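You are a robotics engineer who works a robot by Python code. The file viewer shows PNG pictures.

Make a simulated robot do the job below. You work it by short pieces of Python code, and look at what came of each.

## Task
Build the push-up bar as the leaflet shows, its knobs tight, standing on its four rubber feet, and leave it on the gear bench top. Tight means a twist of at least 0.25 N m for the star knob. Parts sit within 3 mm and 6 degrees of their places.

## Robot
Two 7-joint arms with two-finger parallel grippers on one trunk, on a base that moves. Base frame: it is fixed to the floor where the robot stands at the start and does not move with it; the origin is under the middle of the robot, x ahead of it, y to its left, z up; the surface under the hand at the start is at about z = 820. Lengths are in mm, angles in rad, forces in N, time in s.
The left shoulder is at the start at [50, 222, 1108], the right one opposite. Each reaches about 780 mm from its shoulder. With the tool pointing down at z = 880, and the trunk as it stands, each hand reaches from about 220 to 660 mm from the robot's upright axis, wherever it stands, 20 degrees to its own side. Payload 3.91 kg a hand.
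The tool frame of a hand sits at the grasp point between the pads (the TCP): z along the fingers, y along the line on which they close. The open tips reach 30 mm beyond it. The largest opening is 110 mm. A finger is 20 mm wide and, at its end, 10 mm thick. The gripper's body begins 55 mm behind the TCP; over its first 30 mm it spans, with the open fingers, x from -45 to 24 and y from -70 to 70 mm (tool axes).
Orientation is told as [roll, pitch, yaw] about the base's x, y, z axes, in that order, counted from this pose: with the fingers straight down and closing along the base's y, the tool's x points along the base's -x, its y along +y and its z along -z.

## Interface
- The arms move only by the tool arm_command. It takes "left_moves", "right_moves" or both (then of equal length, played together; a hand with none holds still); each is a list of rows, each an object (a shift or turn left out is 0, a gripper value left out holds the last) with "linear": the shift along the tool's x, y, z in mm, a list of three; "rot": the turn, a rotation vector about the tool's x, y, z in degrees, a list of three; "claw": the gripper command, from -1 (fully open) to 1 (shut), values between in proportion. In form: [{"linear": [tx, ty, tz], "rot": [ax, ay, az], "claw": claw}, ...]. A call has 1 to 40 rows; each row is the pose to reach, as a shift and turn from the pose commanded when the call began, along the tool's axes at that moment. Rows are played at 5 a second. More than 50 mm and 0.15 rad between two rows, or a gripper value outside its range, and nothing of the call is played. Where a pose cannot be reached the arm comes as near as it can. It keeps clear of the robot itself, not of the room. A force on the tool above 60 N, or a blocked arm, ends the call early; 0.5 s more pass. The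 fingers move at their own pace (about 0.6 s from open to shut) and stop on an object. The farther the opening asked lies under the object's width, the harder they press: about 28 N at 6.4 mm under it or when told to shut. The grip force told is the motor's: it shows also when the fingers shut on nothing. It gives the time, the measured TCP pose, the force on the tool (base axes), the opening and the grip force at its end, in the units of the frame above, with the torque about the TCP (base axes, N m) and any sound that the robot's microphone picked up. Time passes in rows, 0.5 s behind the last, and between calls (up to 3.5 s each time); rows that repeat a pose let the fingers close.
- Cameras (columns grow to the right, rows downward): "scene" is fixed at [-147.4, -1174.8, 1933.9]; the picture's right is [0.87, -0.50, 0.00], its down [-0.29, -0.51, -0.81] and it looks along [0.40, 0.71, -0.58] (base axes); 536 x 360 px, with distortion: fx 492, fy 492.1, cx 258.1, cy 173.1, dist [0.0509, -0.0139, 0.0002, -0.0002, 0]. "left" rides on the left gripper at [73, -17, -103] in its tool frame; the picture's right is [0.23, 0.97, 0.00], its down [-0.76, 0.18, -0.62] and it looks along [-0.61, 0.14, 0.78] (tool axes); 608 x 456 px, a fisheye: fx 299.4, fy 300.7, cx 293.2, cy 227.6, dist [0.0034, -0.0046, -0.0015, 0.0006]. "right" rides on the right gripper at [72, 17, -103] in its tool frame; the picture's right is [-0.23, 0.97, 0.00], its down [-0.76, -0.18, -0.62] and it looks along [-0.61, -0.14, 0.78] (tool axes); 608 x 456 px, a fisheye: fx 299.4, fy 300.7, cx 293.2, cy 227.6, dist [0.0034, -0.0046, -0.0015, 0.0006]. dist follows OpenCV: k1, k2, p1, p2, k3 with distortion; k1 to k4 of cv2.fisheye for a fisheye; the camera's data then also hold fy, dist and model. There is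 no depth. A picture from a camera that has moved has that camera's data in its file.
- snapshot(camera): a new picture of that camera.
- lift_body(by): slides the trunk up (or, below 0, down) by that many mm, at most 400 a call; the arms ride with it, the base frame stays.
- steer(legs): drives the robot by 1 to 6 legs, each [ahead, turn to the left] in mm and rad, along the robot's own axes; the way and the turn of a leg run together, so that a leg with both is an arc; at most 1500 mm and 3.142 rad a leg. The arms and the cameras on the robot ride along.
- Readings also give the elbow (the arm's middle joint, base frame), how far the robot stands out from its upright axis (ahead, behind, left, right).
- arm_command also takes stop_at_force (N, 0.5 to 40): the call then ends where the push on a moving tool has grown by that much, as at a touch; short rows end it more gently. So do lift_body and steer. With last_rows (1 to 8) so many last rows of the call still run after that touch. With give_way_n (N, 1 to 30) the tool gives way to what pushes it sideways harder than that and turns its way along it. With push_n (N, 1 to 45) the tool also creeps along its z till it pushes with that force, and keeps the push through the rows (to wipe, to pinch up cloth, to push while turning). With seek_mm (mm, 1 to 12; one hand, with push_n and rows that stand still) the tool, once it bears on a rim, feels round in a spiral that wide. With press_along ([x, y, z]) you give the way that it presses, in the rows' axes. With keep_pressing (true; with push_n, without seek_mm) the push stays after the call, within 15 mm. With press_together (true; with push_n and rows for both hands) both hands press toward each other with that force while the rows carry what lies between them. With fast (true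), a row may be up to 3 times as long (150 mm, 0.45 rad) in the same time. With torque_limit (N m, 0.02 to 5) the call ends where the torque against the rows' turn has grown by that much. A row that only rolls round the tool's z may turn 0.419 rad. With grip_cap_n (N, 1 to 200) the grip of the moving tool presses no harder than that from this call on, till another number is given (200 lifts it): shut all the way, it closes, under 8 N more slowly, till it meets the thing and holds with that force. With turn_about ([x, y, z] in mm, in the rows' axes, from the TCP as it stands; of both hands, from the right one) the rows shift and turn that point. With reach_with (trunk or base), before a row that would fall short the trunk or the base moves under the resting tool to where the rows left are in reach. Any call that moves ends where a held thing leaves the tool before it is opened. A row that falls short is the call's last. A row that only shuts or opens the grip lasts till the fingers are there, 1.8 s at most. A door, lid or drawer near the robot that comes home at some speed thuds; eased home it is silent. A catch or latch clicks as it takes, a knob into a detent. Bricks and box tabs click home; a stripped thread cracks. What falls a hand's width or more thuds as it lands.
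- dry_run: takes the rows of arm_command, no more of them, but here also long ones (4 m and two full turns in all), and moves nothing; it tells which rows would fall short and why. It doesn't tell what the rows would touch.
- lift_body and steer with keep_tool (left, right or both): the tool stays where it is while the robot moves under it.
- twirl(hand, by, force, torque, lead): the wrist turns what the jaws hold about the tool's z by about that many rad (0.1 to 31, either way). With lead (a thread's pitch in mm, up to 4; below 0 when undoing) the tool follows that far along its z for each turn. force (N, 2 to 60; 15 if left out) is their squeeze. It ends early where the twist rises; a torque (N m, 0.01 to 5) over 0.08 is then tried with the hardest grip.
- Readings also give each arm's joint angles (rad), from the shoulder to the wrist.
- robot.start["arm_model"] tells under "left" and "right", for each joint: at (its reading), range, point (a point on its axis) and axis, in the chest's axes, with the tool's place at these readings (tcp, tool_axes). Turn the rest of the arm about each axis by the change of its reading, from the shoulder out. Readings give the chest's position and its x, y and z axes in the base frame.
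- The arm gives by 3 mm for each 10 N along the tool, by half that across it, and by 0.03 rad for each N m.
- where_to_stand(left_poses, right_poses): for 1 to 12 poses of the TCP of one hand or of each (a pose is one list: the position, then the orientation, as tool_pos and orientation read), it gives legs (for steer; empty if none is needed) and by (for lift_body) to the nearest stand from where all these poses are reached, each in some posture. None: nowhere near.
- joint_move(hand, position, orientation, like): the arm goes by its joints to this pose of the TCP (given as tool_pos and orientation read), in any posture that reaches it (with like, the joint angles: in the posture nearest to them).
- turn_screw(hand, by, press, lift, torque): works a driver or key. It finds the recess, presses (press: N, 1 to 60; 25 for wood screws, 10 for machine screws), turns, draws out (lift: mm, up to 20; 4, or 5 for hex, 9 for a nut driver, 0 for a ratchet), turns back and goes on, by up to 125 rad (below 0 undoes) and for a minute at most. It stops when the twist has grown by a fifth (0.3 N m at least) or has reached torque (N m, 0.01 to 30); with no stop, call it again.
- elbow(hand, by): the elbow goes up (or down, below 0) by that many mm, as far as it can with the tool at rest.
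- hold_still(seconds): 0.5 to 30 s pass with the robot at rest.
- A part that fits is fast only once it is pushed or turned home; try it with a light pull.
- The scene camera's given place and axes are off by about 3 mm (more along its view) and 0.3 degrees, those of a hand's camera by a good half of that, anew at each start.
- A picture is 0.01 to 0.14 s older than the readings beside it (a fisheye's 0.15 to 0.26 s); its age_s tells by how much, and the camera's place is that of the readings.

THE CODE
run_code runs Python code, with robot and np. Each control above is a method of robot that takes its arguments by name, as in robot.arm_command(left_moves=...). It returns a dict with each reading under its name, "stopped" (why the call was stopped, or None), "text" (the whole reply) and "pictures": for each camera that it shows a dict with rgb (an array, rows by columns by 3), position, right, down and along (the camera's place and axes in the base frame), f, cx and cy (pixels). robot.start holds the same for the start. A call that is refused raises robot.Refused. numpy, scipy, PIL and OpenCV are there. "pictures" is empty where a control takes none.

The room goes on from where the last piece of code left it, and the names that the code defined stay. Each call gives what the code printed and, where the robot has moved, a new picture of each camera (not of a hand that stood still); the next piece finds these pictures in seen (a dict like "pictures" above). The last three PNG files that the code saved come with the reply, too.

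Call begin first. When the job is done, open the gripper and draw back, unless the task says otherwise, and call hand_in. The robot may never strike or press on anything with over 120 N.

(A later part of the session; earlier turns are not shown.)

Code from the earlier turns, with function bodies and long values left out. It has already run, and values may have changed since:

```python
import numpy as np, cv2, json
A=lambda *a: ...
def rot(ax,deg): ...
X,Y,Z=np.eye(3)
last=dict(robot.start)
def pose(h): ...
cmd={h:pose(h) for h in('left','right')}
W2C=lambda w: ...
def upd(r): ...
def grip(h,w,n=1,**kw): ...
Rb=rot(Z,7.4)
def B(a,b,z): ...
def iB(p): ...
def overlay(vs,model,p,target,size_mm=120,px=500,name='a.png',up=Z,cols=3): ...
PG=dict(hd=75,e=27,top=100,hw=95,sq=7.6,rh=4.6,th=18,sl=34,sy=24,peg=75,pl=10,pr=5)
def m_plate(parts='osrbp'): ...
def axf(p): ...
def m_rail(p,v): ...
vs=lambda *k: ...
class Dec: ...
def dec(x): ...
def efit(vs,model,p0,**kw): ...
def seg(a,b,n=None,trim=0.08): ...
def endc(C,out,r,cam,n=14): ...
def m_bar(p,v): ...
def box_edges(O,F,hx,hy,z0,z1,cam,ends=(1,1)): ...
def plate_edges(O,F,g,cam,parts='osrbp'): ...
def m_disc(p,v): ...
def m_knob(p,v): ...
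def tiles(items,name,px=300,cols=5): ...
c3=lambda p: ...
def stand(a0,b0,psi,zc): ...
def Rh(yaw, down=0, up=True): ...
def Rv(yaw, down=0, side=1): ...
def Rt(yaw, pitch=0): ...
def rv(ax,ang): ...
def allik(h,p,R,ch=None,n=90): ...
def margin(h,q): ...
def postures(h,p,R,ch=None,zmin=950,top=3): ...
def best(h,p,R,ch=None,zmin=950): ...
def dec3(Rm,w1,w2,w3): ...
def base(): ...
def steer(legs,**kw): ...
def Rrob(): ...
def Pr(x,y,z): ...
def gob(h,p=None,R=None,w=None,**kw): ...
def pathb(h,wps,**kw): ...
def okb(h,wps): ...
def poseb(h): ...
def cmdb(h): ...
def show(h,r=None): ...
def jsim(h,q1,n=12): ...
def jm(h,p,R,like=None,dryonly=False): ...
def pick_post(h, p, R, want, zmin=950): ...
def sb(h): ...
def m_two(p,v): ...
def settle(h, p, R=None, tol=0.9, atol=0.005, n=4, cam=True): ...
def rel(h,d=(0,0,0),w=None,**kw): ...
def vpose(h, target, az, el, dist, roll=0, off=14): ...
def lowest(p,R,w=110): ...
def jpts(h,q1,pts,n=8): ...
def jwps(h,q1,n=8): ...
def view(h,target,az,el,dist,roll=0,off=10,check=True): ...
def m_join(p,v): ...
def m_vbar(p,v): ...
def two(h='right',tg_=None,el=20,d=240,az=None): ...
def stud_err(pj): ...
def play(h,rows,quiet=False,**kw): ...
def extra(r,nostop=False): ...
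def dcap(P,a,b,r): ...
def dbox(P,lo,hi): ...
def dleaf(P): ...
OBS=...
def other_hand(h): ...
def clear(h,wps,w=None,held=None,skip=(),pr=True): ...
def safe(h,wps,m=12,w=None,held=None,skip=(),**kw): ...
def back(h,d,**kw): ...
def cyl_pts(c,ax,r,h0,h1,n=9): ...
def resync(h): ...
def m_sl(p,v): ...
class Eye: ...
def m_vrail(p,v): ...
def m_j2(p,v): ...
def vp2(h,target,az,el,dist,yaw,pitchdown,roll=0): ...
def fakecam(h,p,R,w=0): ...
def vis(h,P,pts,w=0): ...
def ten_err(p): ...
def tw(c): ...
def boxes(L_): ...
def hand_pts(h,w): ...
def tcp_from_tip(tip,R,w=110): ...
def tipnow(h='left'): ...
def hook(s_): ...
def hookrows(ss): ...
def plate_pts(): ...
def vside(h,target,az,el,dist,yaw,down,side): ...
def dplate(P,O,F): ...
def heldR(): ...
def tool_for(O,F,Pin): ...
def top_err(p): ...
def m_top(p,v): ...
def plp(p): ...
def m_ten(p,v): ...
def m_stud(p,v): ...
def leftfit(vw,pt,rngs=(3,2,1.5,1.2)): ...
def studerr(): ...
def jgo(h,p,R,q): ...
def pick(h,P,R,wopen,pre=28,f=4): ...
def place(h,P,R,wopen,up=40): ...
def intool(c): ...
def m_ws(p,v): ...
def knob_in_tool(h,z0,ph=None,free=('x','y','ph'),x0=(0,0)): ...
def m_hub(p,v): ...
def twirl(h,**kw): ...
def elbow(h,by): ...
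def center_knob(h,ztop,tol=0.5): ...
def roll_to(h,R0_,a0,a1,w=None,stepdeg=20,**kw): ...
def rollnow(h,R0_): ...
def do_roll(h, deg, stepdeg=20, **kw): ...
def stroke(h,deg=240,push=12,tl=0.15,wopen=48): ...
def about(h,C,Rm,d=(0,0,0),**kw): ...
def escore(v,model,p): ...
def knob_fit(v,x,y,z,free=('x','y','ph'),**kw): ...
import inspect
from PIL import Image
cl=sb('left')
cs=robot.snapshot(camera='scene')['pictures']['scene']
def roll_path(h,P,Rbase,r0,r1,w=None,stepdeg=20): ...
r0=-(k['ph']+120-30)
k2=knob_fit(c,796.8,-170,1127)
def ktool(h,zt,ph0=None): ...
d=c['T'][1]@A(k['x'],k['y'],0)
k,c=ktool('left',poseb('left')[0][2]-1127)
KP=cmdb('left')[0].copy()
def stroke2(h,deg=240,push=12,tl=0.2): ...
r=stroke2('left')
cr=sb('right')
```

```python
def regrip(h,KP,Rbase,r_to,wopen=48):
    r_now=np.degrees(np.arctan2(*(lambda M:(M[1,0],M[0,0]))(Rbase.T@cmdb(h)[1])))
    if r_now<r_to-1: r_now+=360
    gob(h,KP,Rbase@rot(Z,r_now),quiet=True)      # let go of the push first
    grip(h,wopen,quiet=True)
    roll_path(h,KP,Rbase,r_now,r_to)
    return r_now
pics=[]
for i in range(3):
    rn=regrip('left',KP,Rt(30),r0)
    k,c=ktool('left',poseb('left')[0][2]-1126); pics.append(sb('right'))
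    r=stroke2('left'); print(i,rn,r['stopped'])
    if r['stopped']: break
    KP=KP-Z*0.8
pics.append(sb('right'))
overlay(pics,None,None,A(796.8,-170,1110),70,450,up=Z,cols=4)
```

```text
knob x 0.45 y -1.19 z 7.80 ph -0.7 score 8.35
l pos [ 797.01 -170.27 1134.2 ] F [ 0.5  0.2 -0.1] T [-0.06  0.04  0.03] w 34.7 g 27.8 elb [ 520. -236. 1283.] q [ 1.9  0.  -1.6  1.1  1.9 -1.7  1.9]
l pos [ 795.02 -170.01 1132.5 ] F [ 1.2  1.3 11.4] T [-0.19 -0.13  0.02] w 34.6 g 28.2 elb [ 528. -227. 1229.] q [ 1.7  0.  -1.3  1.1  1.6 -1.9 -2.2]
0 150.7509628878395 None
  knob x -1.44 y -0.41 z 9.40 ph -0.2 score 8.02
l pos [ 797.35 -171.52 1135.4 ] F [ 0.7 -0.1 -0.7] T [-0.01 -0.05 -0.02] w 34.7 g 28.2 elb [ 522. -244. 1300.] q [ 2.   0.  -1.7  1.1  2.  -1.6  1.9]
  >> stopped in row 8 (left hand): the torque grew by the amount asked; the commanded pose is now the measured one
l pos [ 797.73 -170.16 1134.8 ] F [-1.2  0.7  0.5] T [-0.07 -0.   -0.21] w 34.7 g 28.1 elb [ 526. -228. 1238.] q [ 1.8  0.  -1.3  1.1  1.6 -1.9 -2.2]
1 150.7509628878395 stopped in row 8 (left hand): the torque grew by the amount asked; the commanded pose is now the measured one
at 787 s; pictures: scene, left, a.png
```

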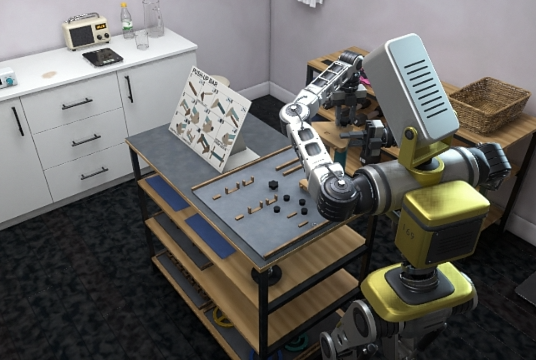

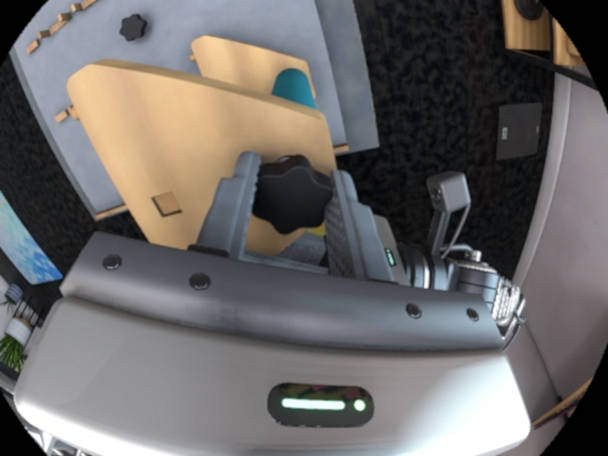

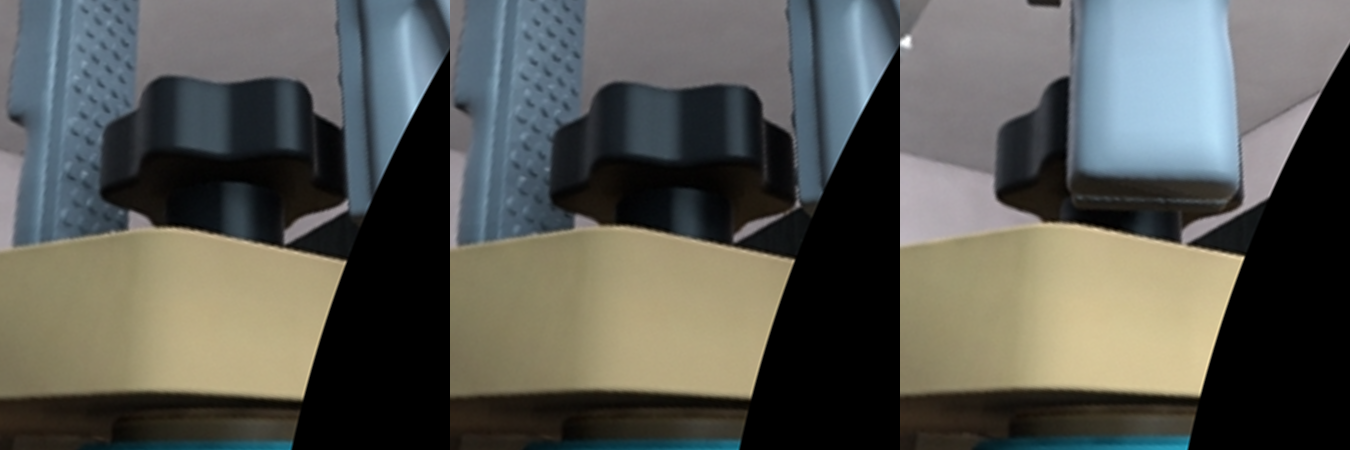

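```python
print(rollnow('left',Rb@Rt(30)))
r=upd(robot.hold_still(seconds=1)); show('left'); show('right')
for i in range(8):
    r=upd(robot.arm_command(left_moves=[{'rot':[0,0,1.5]},{'rot':[0,0,3]},{'rot':[0,0,3]},{'rot':[0,0,3]}])); extra(r)
    cmd['left']=(cmd['left'][0],cmd['left'][1]@rot(Z,3))
    print(round(rollnow('left',Rb@Rt(30)),1),'L',iB(r['left_ft_force']).round(1),iB(r['left_torque']),'R',iB(r['right_ft_force']).round(1),iB(r['right_torque']),r['left_grip_width'])
    if r['left_torque'][2]<-0.38 or r['stopped']: break
```

```text
147.57969633938168
l pos [ 797.91 -170.29 1134.8 ] F [-0.4 -0.2 -0.6] T [-0.09  0.04 -0.05] w 34.7 g 27.9 elb [ 528. -228. 1240.] q [ 1.8  0.  -1.3  1.1  1.6 -1.9 -2.2]
r pos [ 760.39 -230.96 1090.2 ] F [-0.2 -0.9 -0.2] T [0.01 0.04 0.06] w 17.4 g 28.2 elb [1075. -556.  995.] q [ 0.6  0.7 -0.7  2.1  1.8 -0.5 -2.3]
150.0 L [1.3 0.  0.2] [0.04 0.01 0.29] R [-2.2 -0.7  0.2] [ 0.    0.02 -0.2 ] 34.7
152.9 L [0.5 0.1 3.4] [0.03 0.01 0.3 ] R [-0.6 -0.1  0.3] [-0.01  0.02 -0.28] 34.7
156.0 L [0.1 1.  3.7] [-0.   -0.02  0.29] R [-1.4 -1.  -0.7] [-0.01  0.06 -0.22] 34.7
159.1 L [1.5 0.2 0.1] [-0.04 -0.02  0.29] R [-2.1 -0.4  0.8] [ 0.02  0.04 -0.15] 34.7
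162.1 L [ 1.8 -1.4 -0.2] [-0.03 -0.03  0.3 ] R [-2.   0.9  1.4] [-0.04 -0.03 -0.15] 34.7
165.0 L [1.8 0.6 0. ] [-0.01  0.04  0.3 ] R [-2.7 -0.   0.6] [-0.   -0.03 -0.11] 34.7
167.9 L [ 2.2 -0.8  0.2] [ 0.03 -0.01  0.29] R [-3.1  0.7  1.2] [-0.01 -0.07 -0.12] 34.7
171.0 L [ 1.2  0.4 -0.1] [-0.04  0.05  0.29] R [-2.8  0.1  1.3] [ 0.08 -0.02 -0.17] 34.7
at 795 s; pictures: scene, left
```

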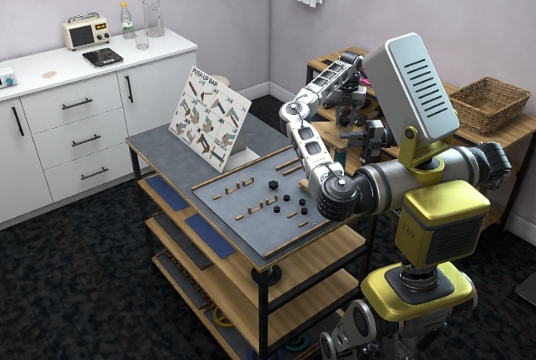

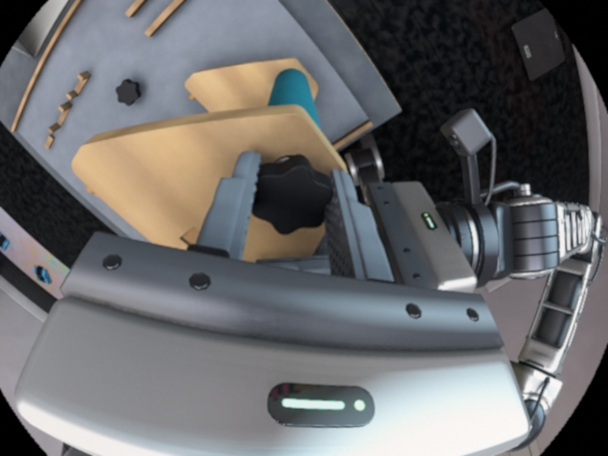

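```python
cr2=sb('right'); cl2=sb('left')
Image.fromarray(np.hstack([pics[-1]['rgb'],cr2['rgb']])).save('a.png')
overlay([pics[0],pics[-1],cr2],None,None,A(790,-170,1090),110,500,up=Z,name='b.png')
show('left'); show('right')
print(PG)
```

```text
l pos [ 798.25 -170.83 1135.2 ] F [ 1.7 -0.4  0.3] T [-0.04  0.03  0.13] w 34.7 g 27.9 elb [ 524. -231. 1244.] q [ 1.8  0.  -1.4  1.1  1.7 -1.8 -2.6]
r pos [ 759.37 -231.83 1089.3 ] F [-0.6 -1.4  0. ] T [ 0.02 -0.03 -0.03] w 17.4 g 28.0 elb [1073. -557.  997.] q [ 0.6  0.7 -0.7  2.1  1.8 -0.5 -2.3]
{'hd': 76.29324861995988, 'e': 27.953217737160674, 'top': 101.13134867168937, 'hw': 94.45645009154565, 'sq': 7.523529168028868, 'rh': 4.347033940333219, 'th': 17.4, 'sl': 33.41496743752094, 'sy': 23.775762900508433, 'peg': 74.16615999143912, 'pl': 10, 'pr': 4.391138064682556}
at 796 s; pictures: scene, a.png, b.png
```

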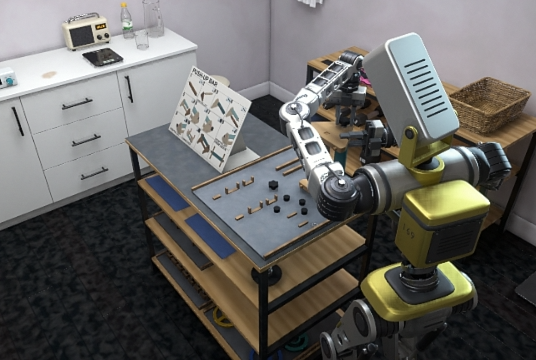

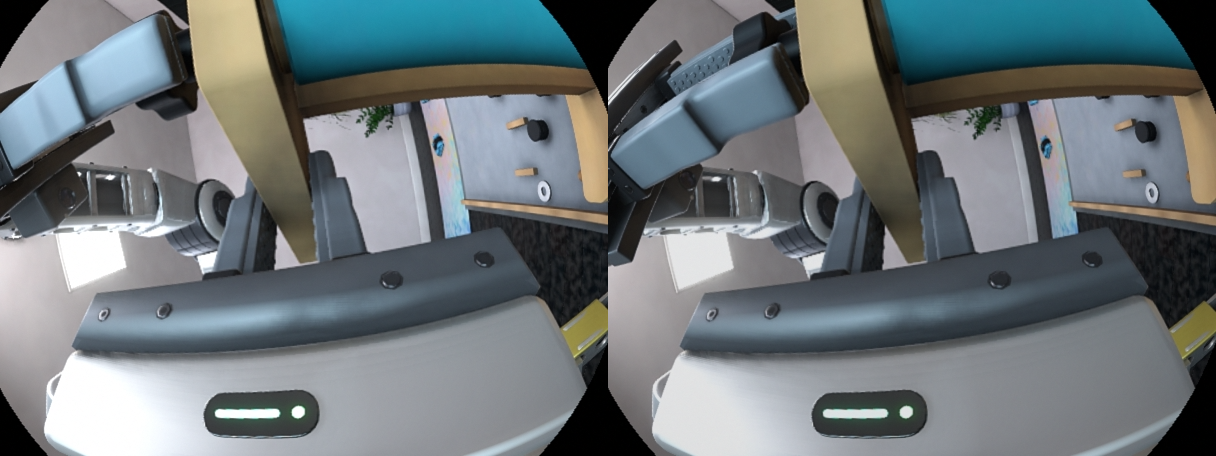

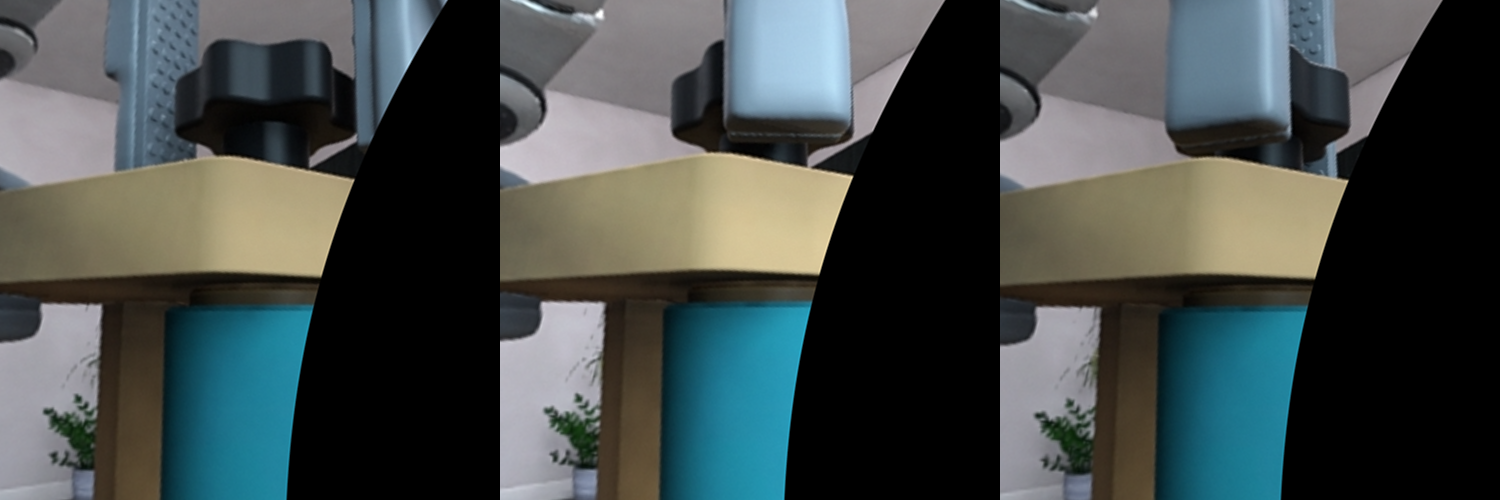

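```python
rn=rollnow('left',Rb@Rt(30)); print(rn)
do_roll('left',-1.5)
grip('left',48,quiet=True)
P=cmdb('left')[0].copy(); Rn=cmdb('left')[1].copy()
do_roll('left',-180+1.5); show('left')
k,c=ktool('left',poseb('left')[0][2]-1124)
kb=knob_fit(c,797,-170,1124)
pB,_=efit([c],m_plate('os'),dict(x=719.7,y=-170.8,z=1098.4,yaw=0.8),free=['x','y','yaw'],rngs=(5,3,2,1.5))
overlay([c],m_plate('os'),pB,A(750,-170,1098),260,700)
```

```text
171.35735249198882
l pos [ 797.56 -170.64 1134.  ] F [-0.3 -0.1 -0.1] T [0.   0.01 0.03] w 47.6 g 0.1 elb [ 521. -232. 1263.] q [ 1.8  0.  -1.5  1.1  1.8 -1.8  0.5]
  knob x 1.86 y -0.05 z 10.00 ph -0.8 score 4.64
  knob x 796.45 y -171.63 z 1124.00 ph -19.9 score 4.61
x=719.42(0.45) y=-170.16(0.46) yaw=-0.69(0.12) | n [48] med 0.23 dv 0.79
at 800 s; pictures: scene, left, a.png
```

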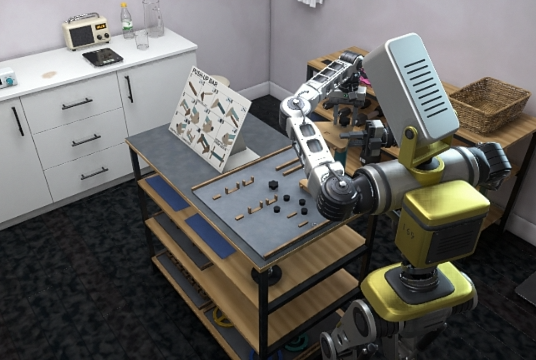

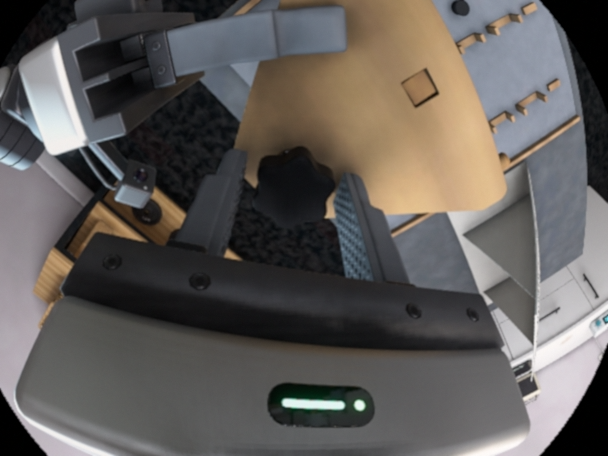

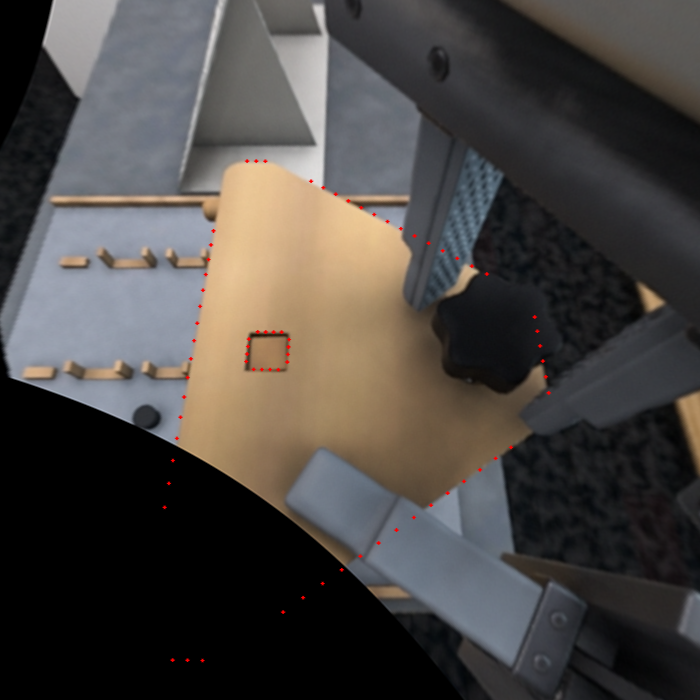

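```python
grip('left',0,2); 
for i in range(14):
    r=upd(robot.arm_command(left_moves=[{'rot':[0,0,2]},{'rot':[0,0,4]},{'rot':[0,0,6]},{'rot':[0,0,8]},{'rot':[0,0,8]}],torque_limit=0.45)); extra(r)
    cmd['left']=(cmd['left'][0],cmd['left'][1]@rot(Z,8))
    print(round(rollnow('left',Rb@Rt(30)),1),'L',iB(r['left_ft_force']).round(1),iB(r['left_torque']),'R',iB(r['right_ft_force']).round(1),iB(r['right_torque']),r['left_grip_width'])
    if r['stopped']: cmd['left']=pose('left'); break
    if r['left_torque'][2]>0.42 or np.linalg.norm(r['left_ft_force'][:2])>8: break
cr3=sb('right')
overlay([pics[0],cr2,cr3],None,None,A(790,-170,1090),110,500,up=Z,name='b.png')
```

```text
l pos [ 797.65 -170.76 1134.  ] F [0.2 0.2 1. ] T [0.01 0.01 0.03] w 34.8 g 28.4 elb [ 520. -231. 1262.] q [ 1.8  0.1 -1.5  1.1  1.8 -1.8  0.5]
-1.0 L [ 1.5 -0.9  2. ] [-0.03 -0.01  0.22] R [-0.7  0.8 -0.2] [ 0.   0.  -0.1] 34.8
6.3 L [ 2.9 -1.3  2.1] [0.04 0.05 0.47] R [-3.2  0.8  1.4] [-0.   -0.03 -0.19] 34.8
at 806 s; pictures: scene, left, b.png
```

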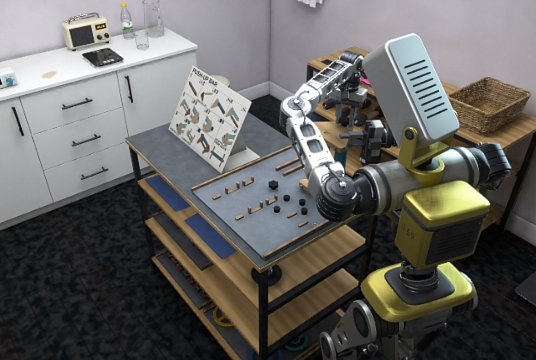

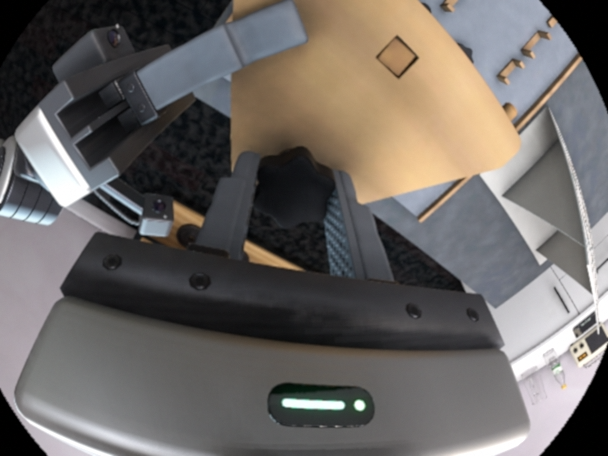

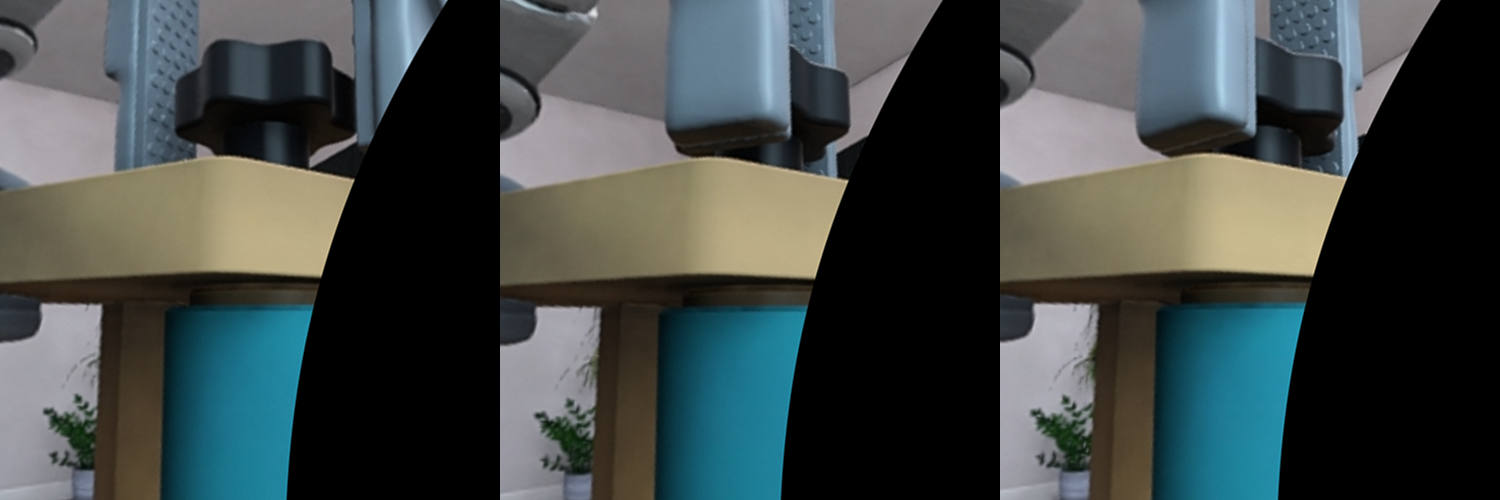

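```python
r=upd(robot.hold_still(seconds=0.7)); show('left'); show('right')
do_roll('left',-1.0); 
grip('left',50,quiet=True); rel('left',(0,0,45),step=10)
c=sb('left')
pB,_=efit([c],m_plate('os'),dict(x=719.7,y=-170.8,z=1098.4,yaw=-1),free=['x','y','yaw'],rngs=(5,3,2,1.5))
overlay([c],m_plate('os'),pB,A(750,-170,1098),260,700)
print(base(), last['chest position'] if 'chest position' in last else [k for k in last])
print([j['range'] for j in robot.start['arm_model']['left']['joints']] if 'joints' in robot.start['arm_model']['left'] else robot.start['arm_model']['left'])
print(OBS.keys())
```

```text
l pos [ 798.81 -170.4  1134.4 ] F [ 2.9 -1.3  2.3] T [-0.04  0.03  0.42] w 34.8 g 27.6 elb [ 521. -232. 1265.] q [ 1.8  0.  -1.5  1.1  1.8 -1.8  0.3]
r pos [ 759.51 -230.74 1089.2 ] F [-2.9  1.9  1.5] T [-0.03 -0.06 -0.21] w 17.4 g 27.5 elb [1076. -558.  996.] q [ 0.6  0.7 -0.7  2.1  1.8 -0.5 -2.3]
l pos [ 798.37 -169.84 1180.5 ] F [-0.2  0.6  0.1] T [0.02 0.02 0.  ] w 49.9 g 0.0 elb [ 532. -243. 1282.] q [ 1.9  0.  -1.4  1.   1.8 -1.9  0.2]
x=720.59(0.46) y=-169.16(0.46) yaw=-0.69(0.12) | n [53] med 0.23 dv 0.63
(np.float64(627.7059802027383), np.float64(-623.6399621718606), np.float64(72.47031664123675)) [699.9, -532.1, 1178.0]
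{'at': [-0.5435, 2.2218, 0.6922, 1.74062, 2.11516, -1.51879, 0.54332], 'range': [[-1.15192, 2.96706], [-0.40143, 2.56563], [-2.56563, 2.56563], [0.03491, 2.51327], [-2.86234, 2.86234], [-2.00713, 2.00713], [-3.00197, 3.00197]], 'point': [[50.0, 157.8, 0.0], [50.0, 222.2, 0.0], [78.0, 293.3, 46.3], [161.7, 451.2, 155.1], [249.8, 418.1, 160.7], [417.3, 317.1, 150.6], [417.3, 317.1, 95.6]], 'axis': [[0.0, -1.0, 0.0], [0.8559, 0.0, -0.5171], [-0.3133, -0.7955, -0.5187], [0.2297, 0.4665, -0.8542], [-0.8553, 0.5156, 0.0516], [-0.5163, -0.8564, -0.0002], [-0.0004, 0.0, 1.0]], 'slides': [False, False, False, False, False, False, False], 'tcp': [417.4, 317.1, -39.4], 'tool_axes': [[-1.0, -0.0009, -0.0004], [-0.0009, 1.0, 0.0], [0.0004, 0.0, -1.0]]}
dict_keys(['bench', 'leaf', 'rim', 'plateR', 'bar', 'rail', 'cradles', 'feet', 'knobL', 'railsL', 'top'])
at 809 s; pictures: scene, left, a.png
```

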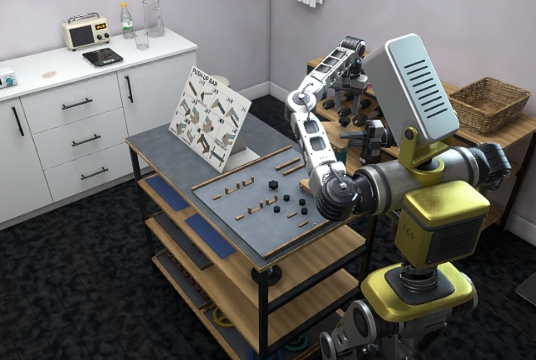

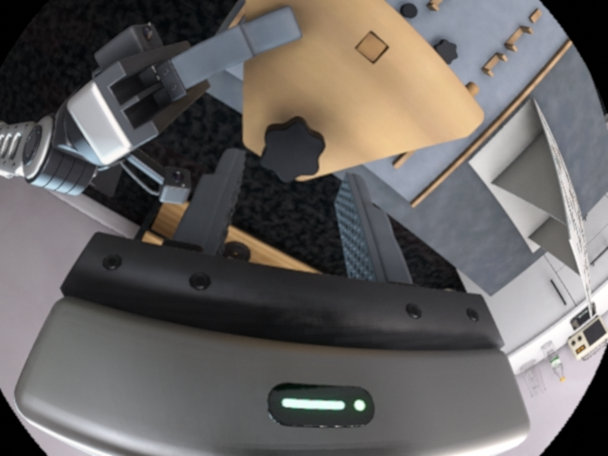

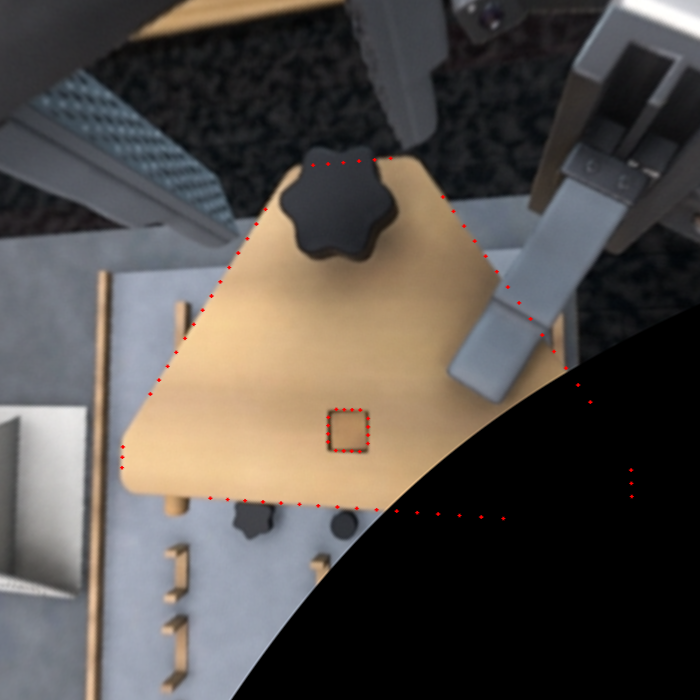

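```python
a0,b0,_=base()
for psi,zc in ((72.5,1180),(85,1180),(85,1108),(95,1180),(95,1108)):
    ch=stand(a0,b0,psi,zc); print('== psi',psi,'zc',zc)
    for nm,h,p,R in [('L tip0','left',(796,-170,970),Rh(90,0,True)),('L tip45','left',(678,-170,1000),rot(Y,-45)@Rh(90,0,True)),('L tip90','left',(556,-150,943),Rv(90,0,1)),
                     ('R tip0','right',(796,-170,970),Rh(90,0,True)),('R tip90','right',(556,-150,943),Rv(90,0,1)),
                     ('R apex0','right',(796,-170,970),Rh(180,0,True)),('R apex90','right',(556,-150,943),rot(Y,-90)@Rh(180,0,True)),
                     ('R knob','right',(725,-150,943),Rh(180,0,True)),('R knob far','right',(770,-150,943),Rh(180,0,True)),('L knob','left',(390,-150,943),Rh(0,0,True)),('L plateB top','left',(438,-150,960),Rt(90))]:
        print(nm,best(h,A(*p),R,ch,zmin=880))
```

```text
== psi 72.5 zc 1180
L tip0 [m0.37 q1 0.6 q5 2.1 q6 1.6 q7 1.4 ez936] [m0.37 q1 0.6 q5 -1.0 q6 -1.6 q7 -1.7 ez936] [m0.07 q1 1.6 q5 -2.7 q6 1.9 q7 2.4 ez1175]
L tip45 [m0.47 q1 0.2 q5 2.0 q6 1.4 q7 1.9 ez896] [m0.47 q1 0.2 q5 -1.2 q6 -1.3 q7 -1.2 ez892] [m0.02 q1 1.9 q5 -2.5 q6 2.0 q7 -2.7 ez1252]
L tip90 [m0.38 q1 -0.3 q5 -1.3 q6 -0.6 q7 -0.5 ez893] [m0.34 q1 -0.3 q5 1.9 q6 0.6 q7 2.7 ez893] [m0.21 q1 0.9 q5 -0.7 q6 -1.8 q7 0.3 ez1037]
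R tip0 [m0.54 q1 0.7 q5 -0.8 q6 -1.0 q7 -1.6 ez973] [m0.53 q1 0.4 q5 2.3 q6 0.8 q7 1.3 ez932]
R tip90 [m0.17 q1 0.7 q5 2.3 q6 1.3 q7 0.0 ez963] [m0.11 q1 1.0 q5 -0.5 q6 -1.5 q7 -2.9 ez1024]
R apex0 [m0.69 q1 1.2 q5 -0.0 q6 1.3 q7 -2.0 ez1082] [m0.53 q1 0.8 q5 2.3 q6 -1.5 q7 1.5 ez996] [m0.24 q1 1.5 q5 -2.6 q6 -1.4 q7 0.9 ez1140]
R apex90 NONE
R knob [m0.65 q1 1.1 q5 -0.2 q6 1.3 q7 -1.9 ez1050] [m0.55 q1 0.8 q5 2.3 q6 -1.4 q7 1.4 ez993] [m0.28 q1 1.4 q5 -2.6 q6 -1.3 q7 0.9 ez1111]
R knob far [m0.64 q1 1.2 q5 0.0 q6 1.4 q7 -2.0 ez1068] [m0.52 q1 0.9 q5 2.3 q6 -1.5 q7 1.4 ez1003] [m0.28 q1 1.4 q5 -2.6 q6 -1.4 q7 0.9 ez1111]
L knob [m0.61 q1 0.2 q5 -0.0 q6 1.4 q7 -2.1 ez1100] [m0.43 q1 -0.1 q5 2.4 q6 -1.6 q7 1.5 ez985] [m0.16 q1 1.5 q5 0.4 q6 1.5 q7 -2.4 ez1159]
L plateB top [m0.56 q1 1.8 q5 1.6 q6 -1.4 q7 1.0 ez1196] [m0.56 q1 1.8 q5 -1.6 q6 1.4 q7 -2.1 ez1196] [m0.37 q1 -0.8 q5 1.9 q6 -1.0 q7 1.0 ez1299]
== psi 85 zc 1180
L tip0 [m0.20 q1 0.8 q5 2.4 q6 1.7 q7 1.6 ez989] [m0.20 q1 0.8 q5 -0.7 q6 -1.7 q7 -1.6 ez989]
L tip45 [m0.53 q1 0.5 q5 2.2 q6 1.5 q7 2.0 ez927] [m0.53 q1 0.5 q5 -1.0 q6 -1.5 q7 -1.1 ez927] [m0.11 q1 1.8 q5 -2.7 q6 1.9 q7 -2.9 ez1238]
L tip90 [m0.52 q1 0.1 q5 -1.1 q6 -0.9 q7 -0.3 ez895] [m0.39 q1 -0.2 q5 2.0 q6 0.6 q7 2.6 ez884] [m0.25 q1 1.2 q5 2.6 q6 1.8 q7 -2.7 ez1067]
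R tip0 [m0.38 q1 1.1 q5 2.4 q6 1.4 q7 1.9 ez1065] [m0.38 q1 1.0 q5 -0.7 q6 -1.4 q7 -1.3 ez1053] [m0.33 q1 -0.2 q5 2.5 q6 0.4 q7 0.6 ez884]
R tip90 [m0.36 q1 0.8 q5 2.3 q6 1.5 q7 0.0 ez968] [m0.26 q1 1.2 q5 -0.3 q6 -1.7 q7 -2.7 ez1062]
R apex0 [m0.82 q1 1.1 q5 -0.0 q6 1.2 q7 -2.0 ez1088] [m0.57 q1 0.5 q5 2.2 q6 -1.4 q7 1.6 ez968] [m0.35 q1 0.5 q5 -1.2 q6 1.7 q7 -1.4 ez936]
R apex90 [m0.21 q1 1.5 q5 -1.7 q6 1.5 q7 -0.5 ez1149] [m0.21 q1 1.5 q5 1.5 q6 -1.5 q7 2.7 ez1149]
R knob [m0.92 q1 1.1 q5 0.0 q6 1.1 q7 -2.1 ez1068] [m0.66 q1 0.6 q5 2.1 q6 -1.3 q7 1.6 ez956] [m0.40 q1 0.5 q5 -1.4 q6 1.6 q7 -1.5 ez930]
R knob far [m0.81 q1 1.1 q5 0.0 q6 1.2 q7 -2.1 ez1076] [m0.59 q1 0.6 q5 2.3 q6 -1.4 q7 1.5 ez971] [m0.37 q1 0.5 q5 -1.3 q6 1.6 q7 -1.5 ez939]
L knob [m0.60 q1 1.0 q5 -0.0 q6 1.4 q7 -2.1 ez1088] [m0.43 q1 0.4 q5 2.4 q6 -1.6 q7 1.5 ez987] [m0.24 q1 0.4 q5 -1.1 q6 1.8 q7 -1.5 ez951]
L plateB top [m0.62 q1 1.7 q5 -1.5 q6 1.4 q7 -2.2 ez1203] [m0.62 q1 1.7 q5 1.6 q6 -1.4 q7 1.0 ez1203] [m0.09 q1 -1.1 q5 -1.2 q6 1.1 q7 -2.2 ez1284]
== psi 85 zc 1108
L tip0 [m0.20 q1 1.0 q5 2.6 q6 1.8 q7 1.5 ez964] [m0.20 q1 1.0 q5 -0.5 q6 -1.8 q7 -1.6 ez964] [m0.03 q1 1.6 q5 -2.8 q6 1.9 q7 2.2 ez1119]
L tip45 [m0.39 q1 0.7 q5 2.3 q6 1.6 q7 1.9 ez883] [m0.39 q1 0.7 q5 -0.8 q6 -1.6 q7 -1.3 ez883] [m0.11 q1 2.1 q5 -2.5 q6 1.8 q7 -2.9 ez1245]
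L tip90 [m0.34 q1 1.0 q5 -0.6 q6 -1.7 q7 0.1 ez973] [m0.14 q1 1.3 q5 2.7 q6 1.8 q7 -2.9 ez1031] [m0.13 q1 0.5 q5 2.3 q6 1.4 q7 2.9 ez882]
R tip0 [m0.22 q1 0.6 q5 2.5 q6 1.2 q7 1.4 ez932] [m0.22 q1 0.6 q5 -0.6 q6 -1.2 q7 -1.8 ez932]
R tip90 [m0.37 q1 0.9 q5 2.5 q6 1.5 q7 -0.1 ez919] [m0.23 q1 1.4 q5 -0.1 q6 -1.8 q7 -2.7 ez1056] [m0.10 q1 0.7 q5 -0.8 q6 -1.4 q7 2.9 ez889]
R apex0 [m0.89 q1 1.3 q5 -0.0 q6 1.1 q7 -1.9 ez1052] [m0.60 q1 0.6 q5 2.3 q6 -1.4 q7 1.8 ez912] [m0.22 q1 1.7 q5 -2.6 q6 -1.2 q7 0.9 ez1131]
R apex90 [m0.21 q1 1.6 q5 -1.5 q6 1.6 q7 -0.5 ez1126] [m0.21 q1 1.6 q5 1.6 q6 -1.6 q7 2.7 ez1126]
R knob [m1.01 q1 1.2 q5 -0.1 q6 1.0 q7 -1.9 ez1023] [m0.71 q1 0.6 q5 2.1 q6 -1.3 q7 1.8 ez897] [m0.29 q1 1.6 q5 -2.6 q6 -1.1 q7 0.9 ez1108]
R knob far [m0.89 q1 1.2 q5 -0.0 q6 1.1 q7 -1.9 ez1032] [m0.63 q1 0.6 q5 2.2 q6 -1.4 q7 1.8 ez907] [m0.25 q1 1.6 q5 -2.6 q6 -1.2 q7 0.9 ez1113]
L knob [m0.67 q1 1.1 q5 0.0 q6 1.3 q7 -2.0 ez1051] [m0.45 q1 0.4 q5 2.4 q6 -1.5 q7 1.7 ez929] [m0.35 q1 0.4 q5 -0.9 q6 1.7 q7 -1.4 ez898]
L plateB top [m0.56 q1 2.0 q5 1.8 q6 -1.4 q7 0.9 ez1182] [m0.56 q1 2.0 q5 -1.3 q6 1.4 q7 -2.2 ez1182] [m0.17 q1 -1.0 q5 2.0 q6 -1.3 q7 0.9 ez1223]
== psi 95 zc 1180
L tip0 [m0.04 q1 0.8 q5 2.3 q6 1.5 q7 1.6 ez985] [m0.04 q1 0.8 q5 -0.8 q6 -1.5 q7 -1.6 ez985]
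L tip45 [m0.44 q1 0.8 q5 2.4 q6 1.5 q7 2.2 ez969] [m0.44 q1 0.8 q5 -0.8 q6 -1.5 q7 -0.9 ez969] [m0.00 q1 1.8 q5 -2.8 q6 1.8 q7 -3.0 ez1224]
L tip90 [m0.64 q1 0.6 q5 -0.9 q6 -1.3 q7 -0.0 ez952] [m0.38 q1 -0.0 q5 2.0 q6 0.6 q7 2.6 ez882] [m0.25 q1 1.2 q5 2.6 q6 1.6 q7 -2.7 ez1066]
R tip0 [m0.27 q1 1.3 q5 2.5 q6 1.7 q7 2.1 ez1118] [m0.27 q1 -0.0 q5 2.2 q6 1.0 q7 1.4 ez947] [m0.27 q1 1.2 q5 -0.7 q6 -1.6 q7 -1.2 ez1094]
R tip90 [m0.51 q1 0.6 q5 2.2 q6 1.5 q7 -0.1 ez939] [m0.19 q1 1.1 q5 -0.4 q6 -1.8 q7 -2.8 ez1042] [m0.12 q1 0.2 q5 -1.3 q6 -1.1 q7 2.9 ez895]
R apex0 [m0.88 q1 1.0 q5 0.0 q6 1.1 q7 -2.1 ez1100] [m0.58 q1 0.3 q5 2.3 q6 -1.4 q7 1.6 ez964] [m0.46 q1 0.3 q5 -1.1 q6 1.5 q7 -1.4 ez935]
R apex90 [m0.48 q1 1.5 q5 -1.6 q6 1.5 q7 -0.3 ez1158] [m0.30 q1 1.9 q5 2.2 q6 -1.1 q7 2.7 ez1264] [m0.02 q1 1.0 q5 0.7 q6 -2.0 q7 2.6 ez1030]
R knob [m0.99 q1 0.8 q5 -0.2 q6 1.0 q7 -2.0 ez1048] [m0.69 q1 0.4 q5 2.2 q6 -1.3 q7 1.6 ez947] [m0.27 q1 1.5 q5 -2.5 q6 -1.1 q7 0.7 ez1146]
R knob far [m0.88 q1 1.0 q5 0.0 q6 1.1 q7 -2.1 ez1079] [m0.61 q1 0.4 q5 2.2 q6 -1.4 q7 1.6 ez958] [m0.40 q1 0.3 q5 -1.2 q6 1.6 q7 -1.4 ez924]
L knob [m0.53 q1 1.1 q5 0.0 q6 1.5 q7 -2.1 ez1081] [m0.40 q1 0.7 q5 2.5 q6 -1.6 q7 1.4 ez1006] [m0.21 q1 0.6 q5 -1.2 q6 1.8 q7 -1.6 ez968]
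L plateB top [m0.65 q1 1.7 q5 -1.5 q6 1.4 q7 -2.3 ez1209] [m0.65 q1 1.7 q5 1.7 q6 -1.4 q7 0.9 ez1209]
== psi 95 zc 1108
L tip0 [m0.03 q1 1.0 q5 2.5 q6 1.6 q7 1.5 ez955] [m0.03 q1 1.0 q5 -0.6 q6 -1.6 q7 -1.7 ez955]
L tip45 [m0.40 q1 0.8 q5 2.4 q6 1.6 q7 2.0 ez911] [m0.40 q1 0.8 q5 -0.7 q6 -1.6 q7 -1.1 ez911] [m0.03 q1 2.1 q5 -2.6 q6 1.7 q7 -3.0 ez1229]
L tip90 [m0.47 q1 1.0 q5 -0.6 q6 -1.5 q7 0.0 ez960] [m0.13 q1 0.6 q5 2.4 q6 1.3 q7 2.9 ez884] [m0.12 q1 1.3 q5 2.7 q6 1.7 q7 -2.9 ez1032]
R tip0 [m0.09 q1 1.7 q5 2.7 q6 1.8 q7 2.1 ez1127] [m0.09 q1 0.2 q5 2.5 q6 1.2 q7 1.3 ez908] [m0.09 q1 1.7 q5 -0.4 q6 -1.8 q7 -1.0 ez1127]
R tip90 [m0.45 q1 0.7 q5 2.3 q6 1.6 q7 -0.3 ez883] [m0.16 q1 1.8 q5 0.4 q6 -1.8 q7 -2.3 ez1157] [m0.14 q1 1.8 q5 -2.7 q6 1.8 q7 0.9 ez1166]
R apex0 [m0.89 q1 1.2 q5 0.0 q6 1.1 q7 -1.9 ez1062] [m0.61 q1 0.3 q5 2.2 q6 -1.4 q7 1.9 ez896] [m0.57 q1 0.3 q5 -1.0 q6 1.4 q7 -1.2 ez888]
R apex90 [m0.48 q1 1.7 q5 -1.4 q6 1.5 q7 -0.3 ez1149] [m0.34 q1 2.0 q5 2.3 q6 -1.2 q7 2.7 ez1234]
R knob [m0.94 q1 0.7 q5 -0.5 q6 1.0 q7 -1.6 ez958] [m0.70 q1 0.4 q5 2.2 q6 -1.3 q7 1.8 ez887] [m0.27 q1 1.7 q5 -2.6 q6 -1.0 q7 0.8 ez1114]
R knob far [m0.95 q1 1.1 q5 0.0 q6 1.1 q7 -2.0 ez1042] [m0.64 q1 0.4 q5 2.2 q6 -1.4 q7 1.8 ez890] [m0.18 q1 1.7 q5 -2.6 q6 -1.1 q7 0.8 ez1121]
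L knob [m0.61 q1 1.2 q5 -0.0 q6 1.4 q7 -1.9 ez1040] [m0.44 q1 0.7 q5 2.4 q6 -1.6 q7 1.6 ez936] [m0.22 q1 0.6 q5 -1.2 q6 1.8 q7 -1.3 ez899]
L plateB top [m0.59 q1 1.9 q5 -1.3 q6 1.4 q7 -2.3 ez1189] [m0.59 q1 1.9 q5 1.9 q6 -1.4 q7 0.8 ez1189]
at 809 s; pictures: none, as the robot has not moved
```

```python
grip('right',22,quiet=True); grip('right',36,quiet=True); back('right',90,step=10)
OBS['top']=lambda P:np.minimum(dplate(P,A(720,-170,1098.4),np.eye(3)),dcap(P,A(796.5,-170,1100),A(796.5,-170,1112),21))
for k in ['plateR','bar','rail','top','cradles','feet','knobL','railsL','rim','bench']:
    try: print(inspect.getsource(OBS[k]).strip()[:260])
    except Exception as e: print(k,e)
p,R=cmdb('right')
safe('right',[(A(930,-300,1070),R)],m=10)
Pp=A(935,-215,1000); Rr=Rh(180,0,True)
q=pick_post('right',Pp,Rr,[1.1,None,None,None,0,1.3,-2.0])
w=jwps('right',q); jpts('right',q,[(0,0,30),(90,17,-110)]); clear('right',w)
cs=robot.snapshot(camera='scene')['pictures']['scene']; Image.fromarray(cs['rgb']).resize((1072,720)).save('b.png')
```

```text
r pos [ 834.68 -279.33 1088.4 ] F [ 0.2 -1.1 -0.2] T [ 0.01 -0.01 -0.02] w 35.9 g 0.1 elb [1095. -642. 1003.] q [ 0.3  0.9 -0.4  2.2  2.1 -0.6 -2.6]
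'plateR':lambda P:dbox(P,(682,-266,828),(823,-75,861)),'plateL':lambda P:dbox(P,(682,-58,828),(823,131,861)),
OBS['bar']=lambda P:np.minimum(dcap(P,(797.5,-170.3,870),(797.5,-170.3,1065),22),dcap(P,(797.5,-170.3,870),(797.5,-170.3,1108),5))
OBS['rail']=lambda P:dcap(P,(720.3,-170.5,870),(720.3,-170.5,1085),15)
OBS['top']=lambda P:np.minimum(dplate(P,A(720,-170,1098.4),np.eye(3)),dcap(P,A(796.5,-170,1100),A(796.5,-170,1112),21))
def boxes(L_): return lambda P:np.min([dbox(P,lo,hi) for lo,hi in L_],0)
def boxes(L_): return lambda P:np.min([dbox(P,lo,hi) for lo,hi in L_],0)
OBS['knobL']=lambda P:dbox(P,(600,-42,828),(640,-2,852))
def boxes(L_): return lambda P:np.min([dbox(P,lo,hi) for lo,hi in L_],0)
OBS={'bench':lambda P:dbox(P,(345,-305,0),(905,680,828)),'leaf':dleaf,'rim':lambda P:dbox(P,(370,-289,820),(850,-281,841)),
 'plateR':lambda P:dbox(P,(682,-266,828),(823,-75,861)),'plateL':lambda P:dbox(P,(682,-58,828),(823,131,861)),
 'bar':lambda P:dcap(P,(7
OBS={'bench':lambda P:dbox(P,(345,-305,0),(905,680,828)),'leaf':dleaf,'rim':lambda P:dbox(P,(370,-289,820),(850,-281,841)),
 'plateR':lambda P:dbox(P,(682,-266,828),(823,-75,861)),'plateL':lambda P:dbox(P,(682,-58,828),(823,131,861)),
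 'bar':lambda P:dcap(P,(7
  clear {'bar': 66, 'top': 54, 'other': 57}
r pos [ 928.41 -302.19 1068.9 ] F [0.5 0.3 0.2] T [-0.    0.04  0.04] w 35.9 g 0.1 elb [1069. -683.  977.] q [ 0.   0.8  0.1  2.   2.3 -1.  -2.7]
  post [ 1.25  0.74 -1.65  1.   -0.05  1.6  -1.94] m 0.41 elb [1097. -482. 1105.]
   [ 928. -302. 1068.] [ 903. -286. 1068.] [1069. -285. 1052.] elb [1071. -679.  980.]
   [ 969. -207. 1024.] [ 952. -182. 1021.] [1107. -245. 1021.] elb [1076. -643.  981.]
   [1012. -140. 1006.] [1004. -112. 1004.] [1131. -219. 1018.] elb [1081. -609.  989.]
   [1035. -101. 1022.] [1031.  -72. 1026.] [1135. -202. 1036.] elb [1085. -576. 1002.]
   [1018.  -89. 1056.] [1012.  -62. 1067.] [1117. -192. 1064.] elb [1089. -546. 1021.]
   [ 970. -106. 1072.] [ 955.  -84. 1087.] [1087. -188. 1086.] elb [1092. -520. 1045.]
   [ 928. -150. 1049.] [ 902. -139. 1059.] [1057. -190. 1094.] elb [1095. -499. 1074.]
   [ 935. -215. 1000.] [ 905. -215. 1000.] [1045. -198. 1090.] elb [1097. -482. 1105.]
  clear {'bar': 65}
at 814 s; pictures: scene, right, b.png
```

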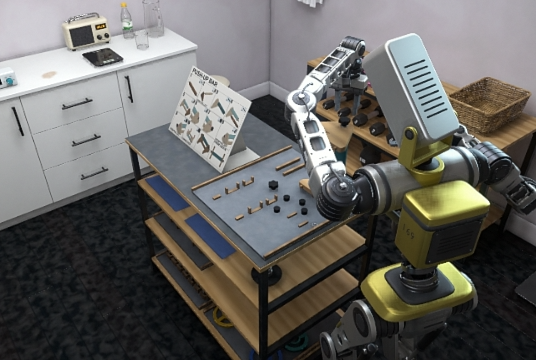

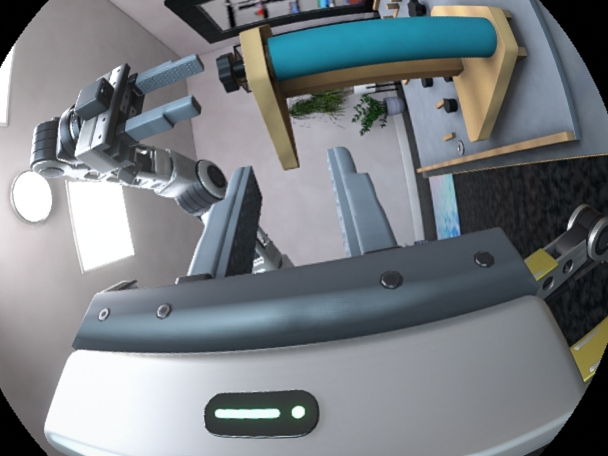

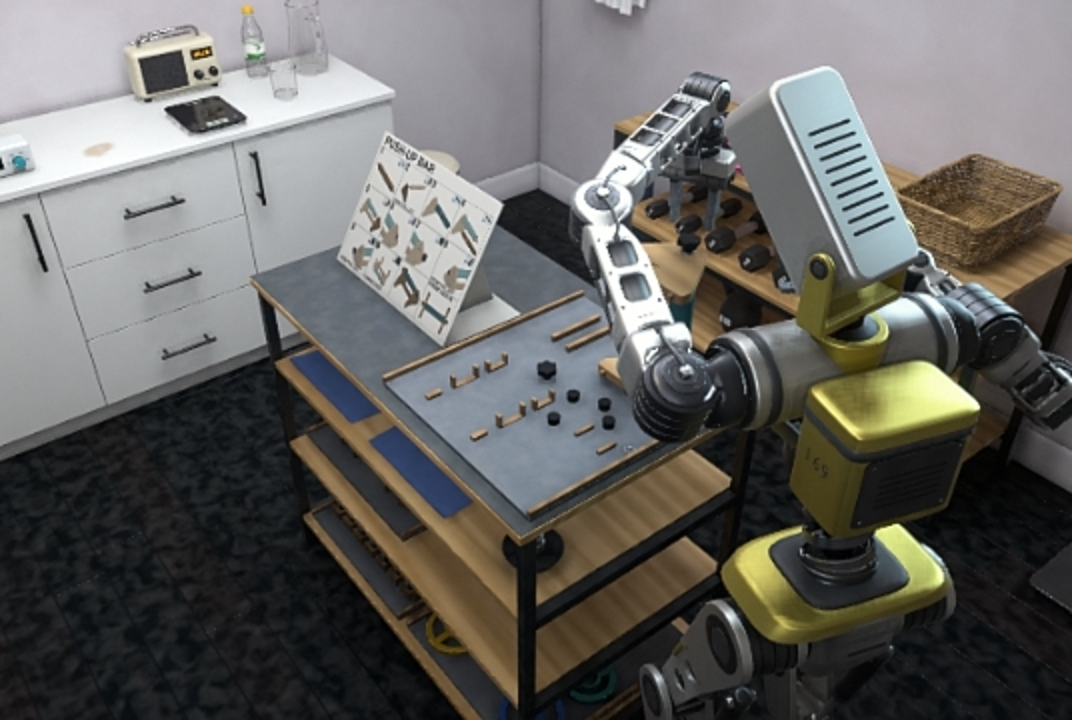

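```python
jgo('right',Pp,Rr,q)
p,R=cmdb('left')
safe('left',[(A(740,-190,1200),R),(A(640,-230,1190),R)],m=20)
r=steer([[0,np.radians(22)]],keep_tool='right')
show('left'); show('right'); print(last['chest position'] if 'chest position' in last else '')
```

```text
r pos [ 934.68 -215.88  999.3 ] F [-0.1 -0.5  0.4] T [ 0.03 -0.02  0.05] w 35.9 g 0.0 elb [1097. -485. 1097.] q [ 1.2  0.7 -1.5  1.  -0.1  1.6 -1.9]
  clear {'bar': 46, 'rail': 66, 'top': 27}
l pos [ 639.1  -230.03 1189.5 ] F [ 0.8  0.3 -0.9] T [-0.04  0.02  0.  ] w 49.9 g 0.0 elb [ 359. -241. 1304.] q [ 2.1  0.6 -1.5  1.8  2.1 -1.8  0.4]
base [ 626.8 -616.8   93.8] out [432.0, 293.0, 427.0, 574.0] None
l pos [ 495.9  -252.57 1190.2 ] F [ 0.9 -0.1  0.5] T [-0.   -0.01  0.02] w 49.9 g 0.0 elb [ 241. -368. 1302.] q [ 2.1  0.6 -1.5  1.8  2.1 -1.8  0.4]
r pos [ 937.87 -217.71 1000.  ] F [-0.3 -0.2 -0.2] T [ 0.01 -0.01 -0.03] w 35.9 g 0.1 elb [1128. -474. 1137.] q [ 1.   1.4 -1.5  1.4  0.   1.5 -2.1]
[700.1, -533.1, 1178.2]
at 824 s; pictures: scene, right, left
```

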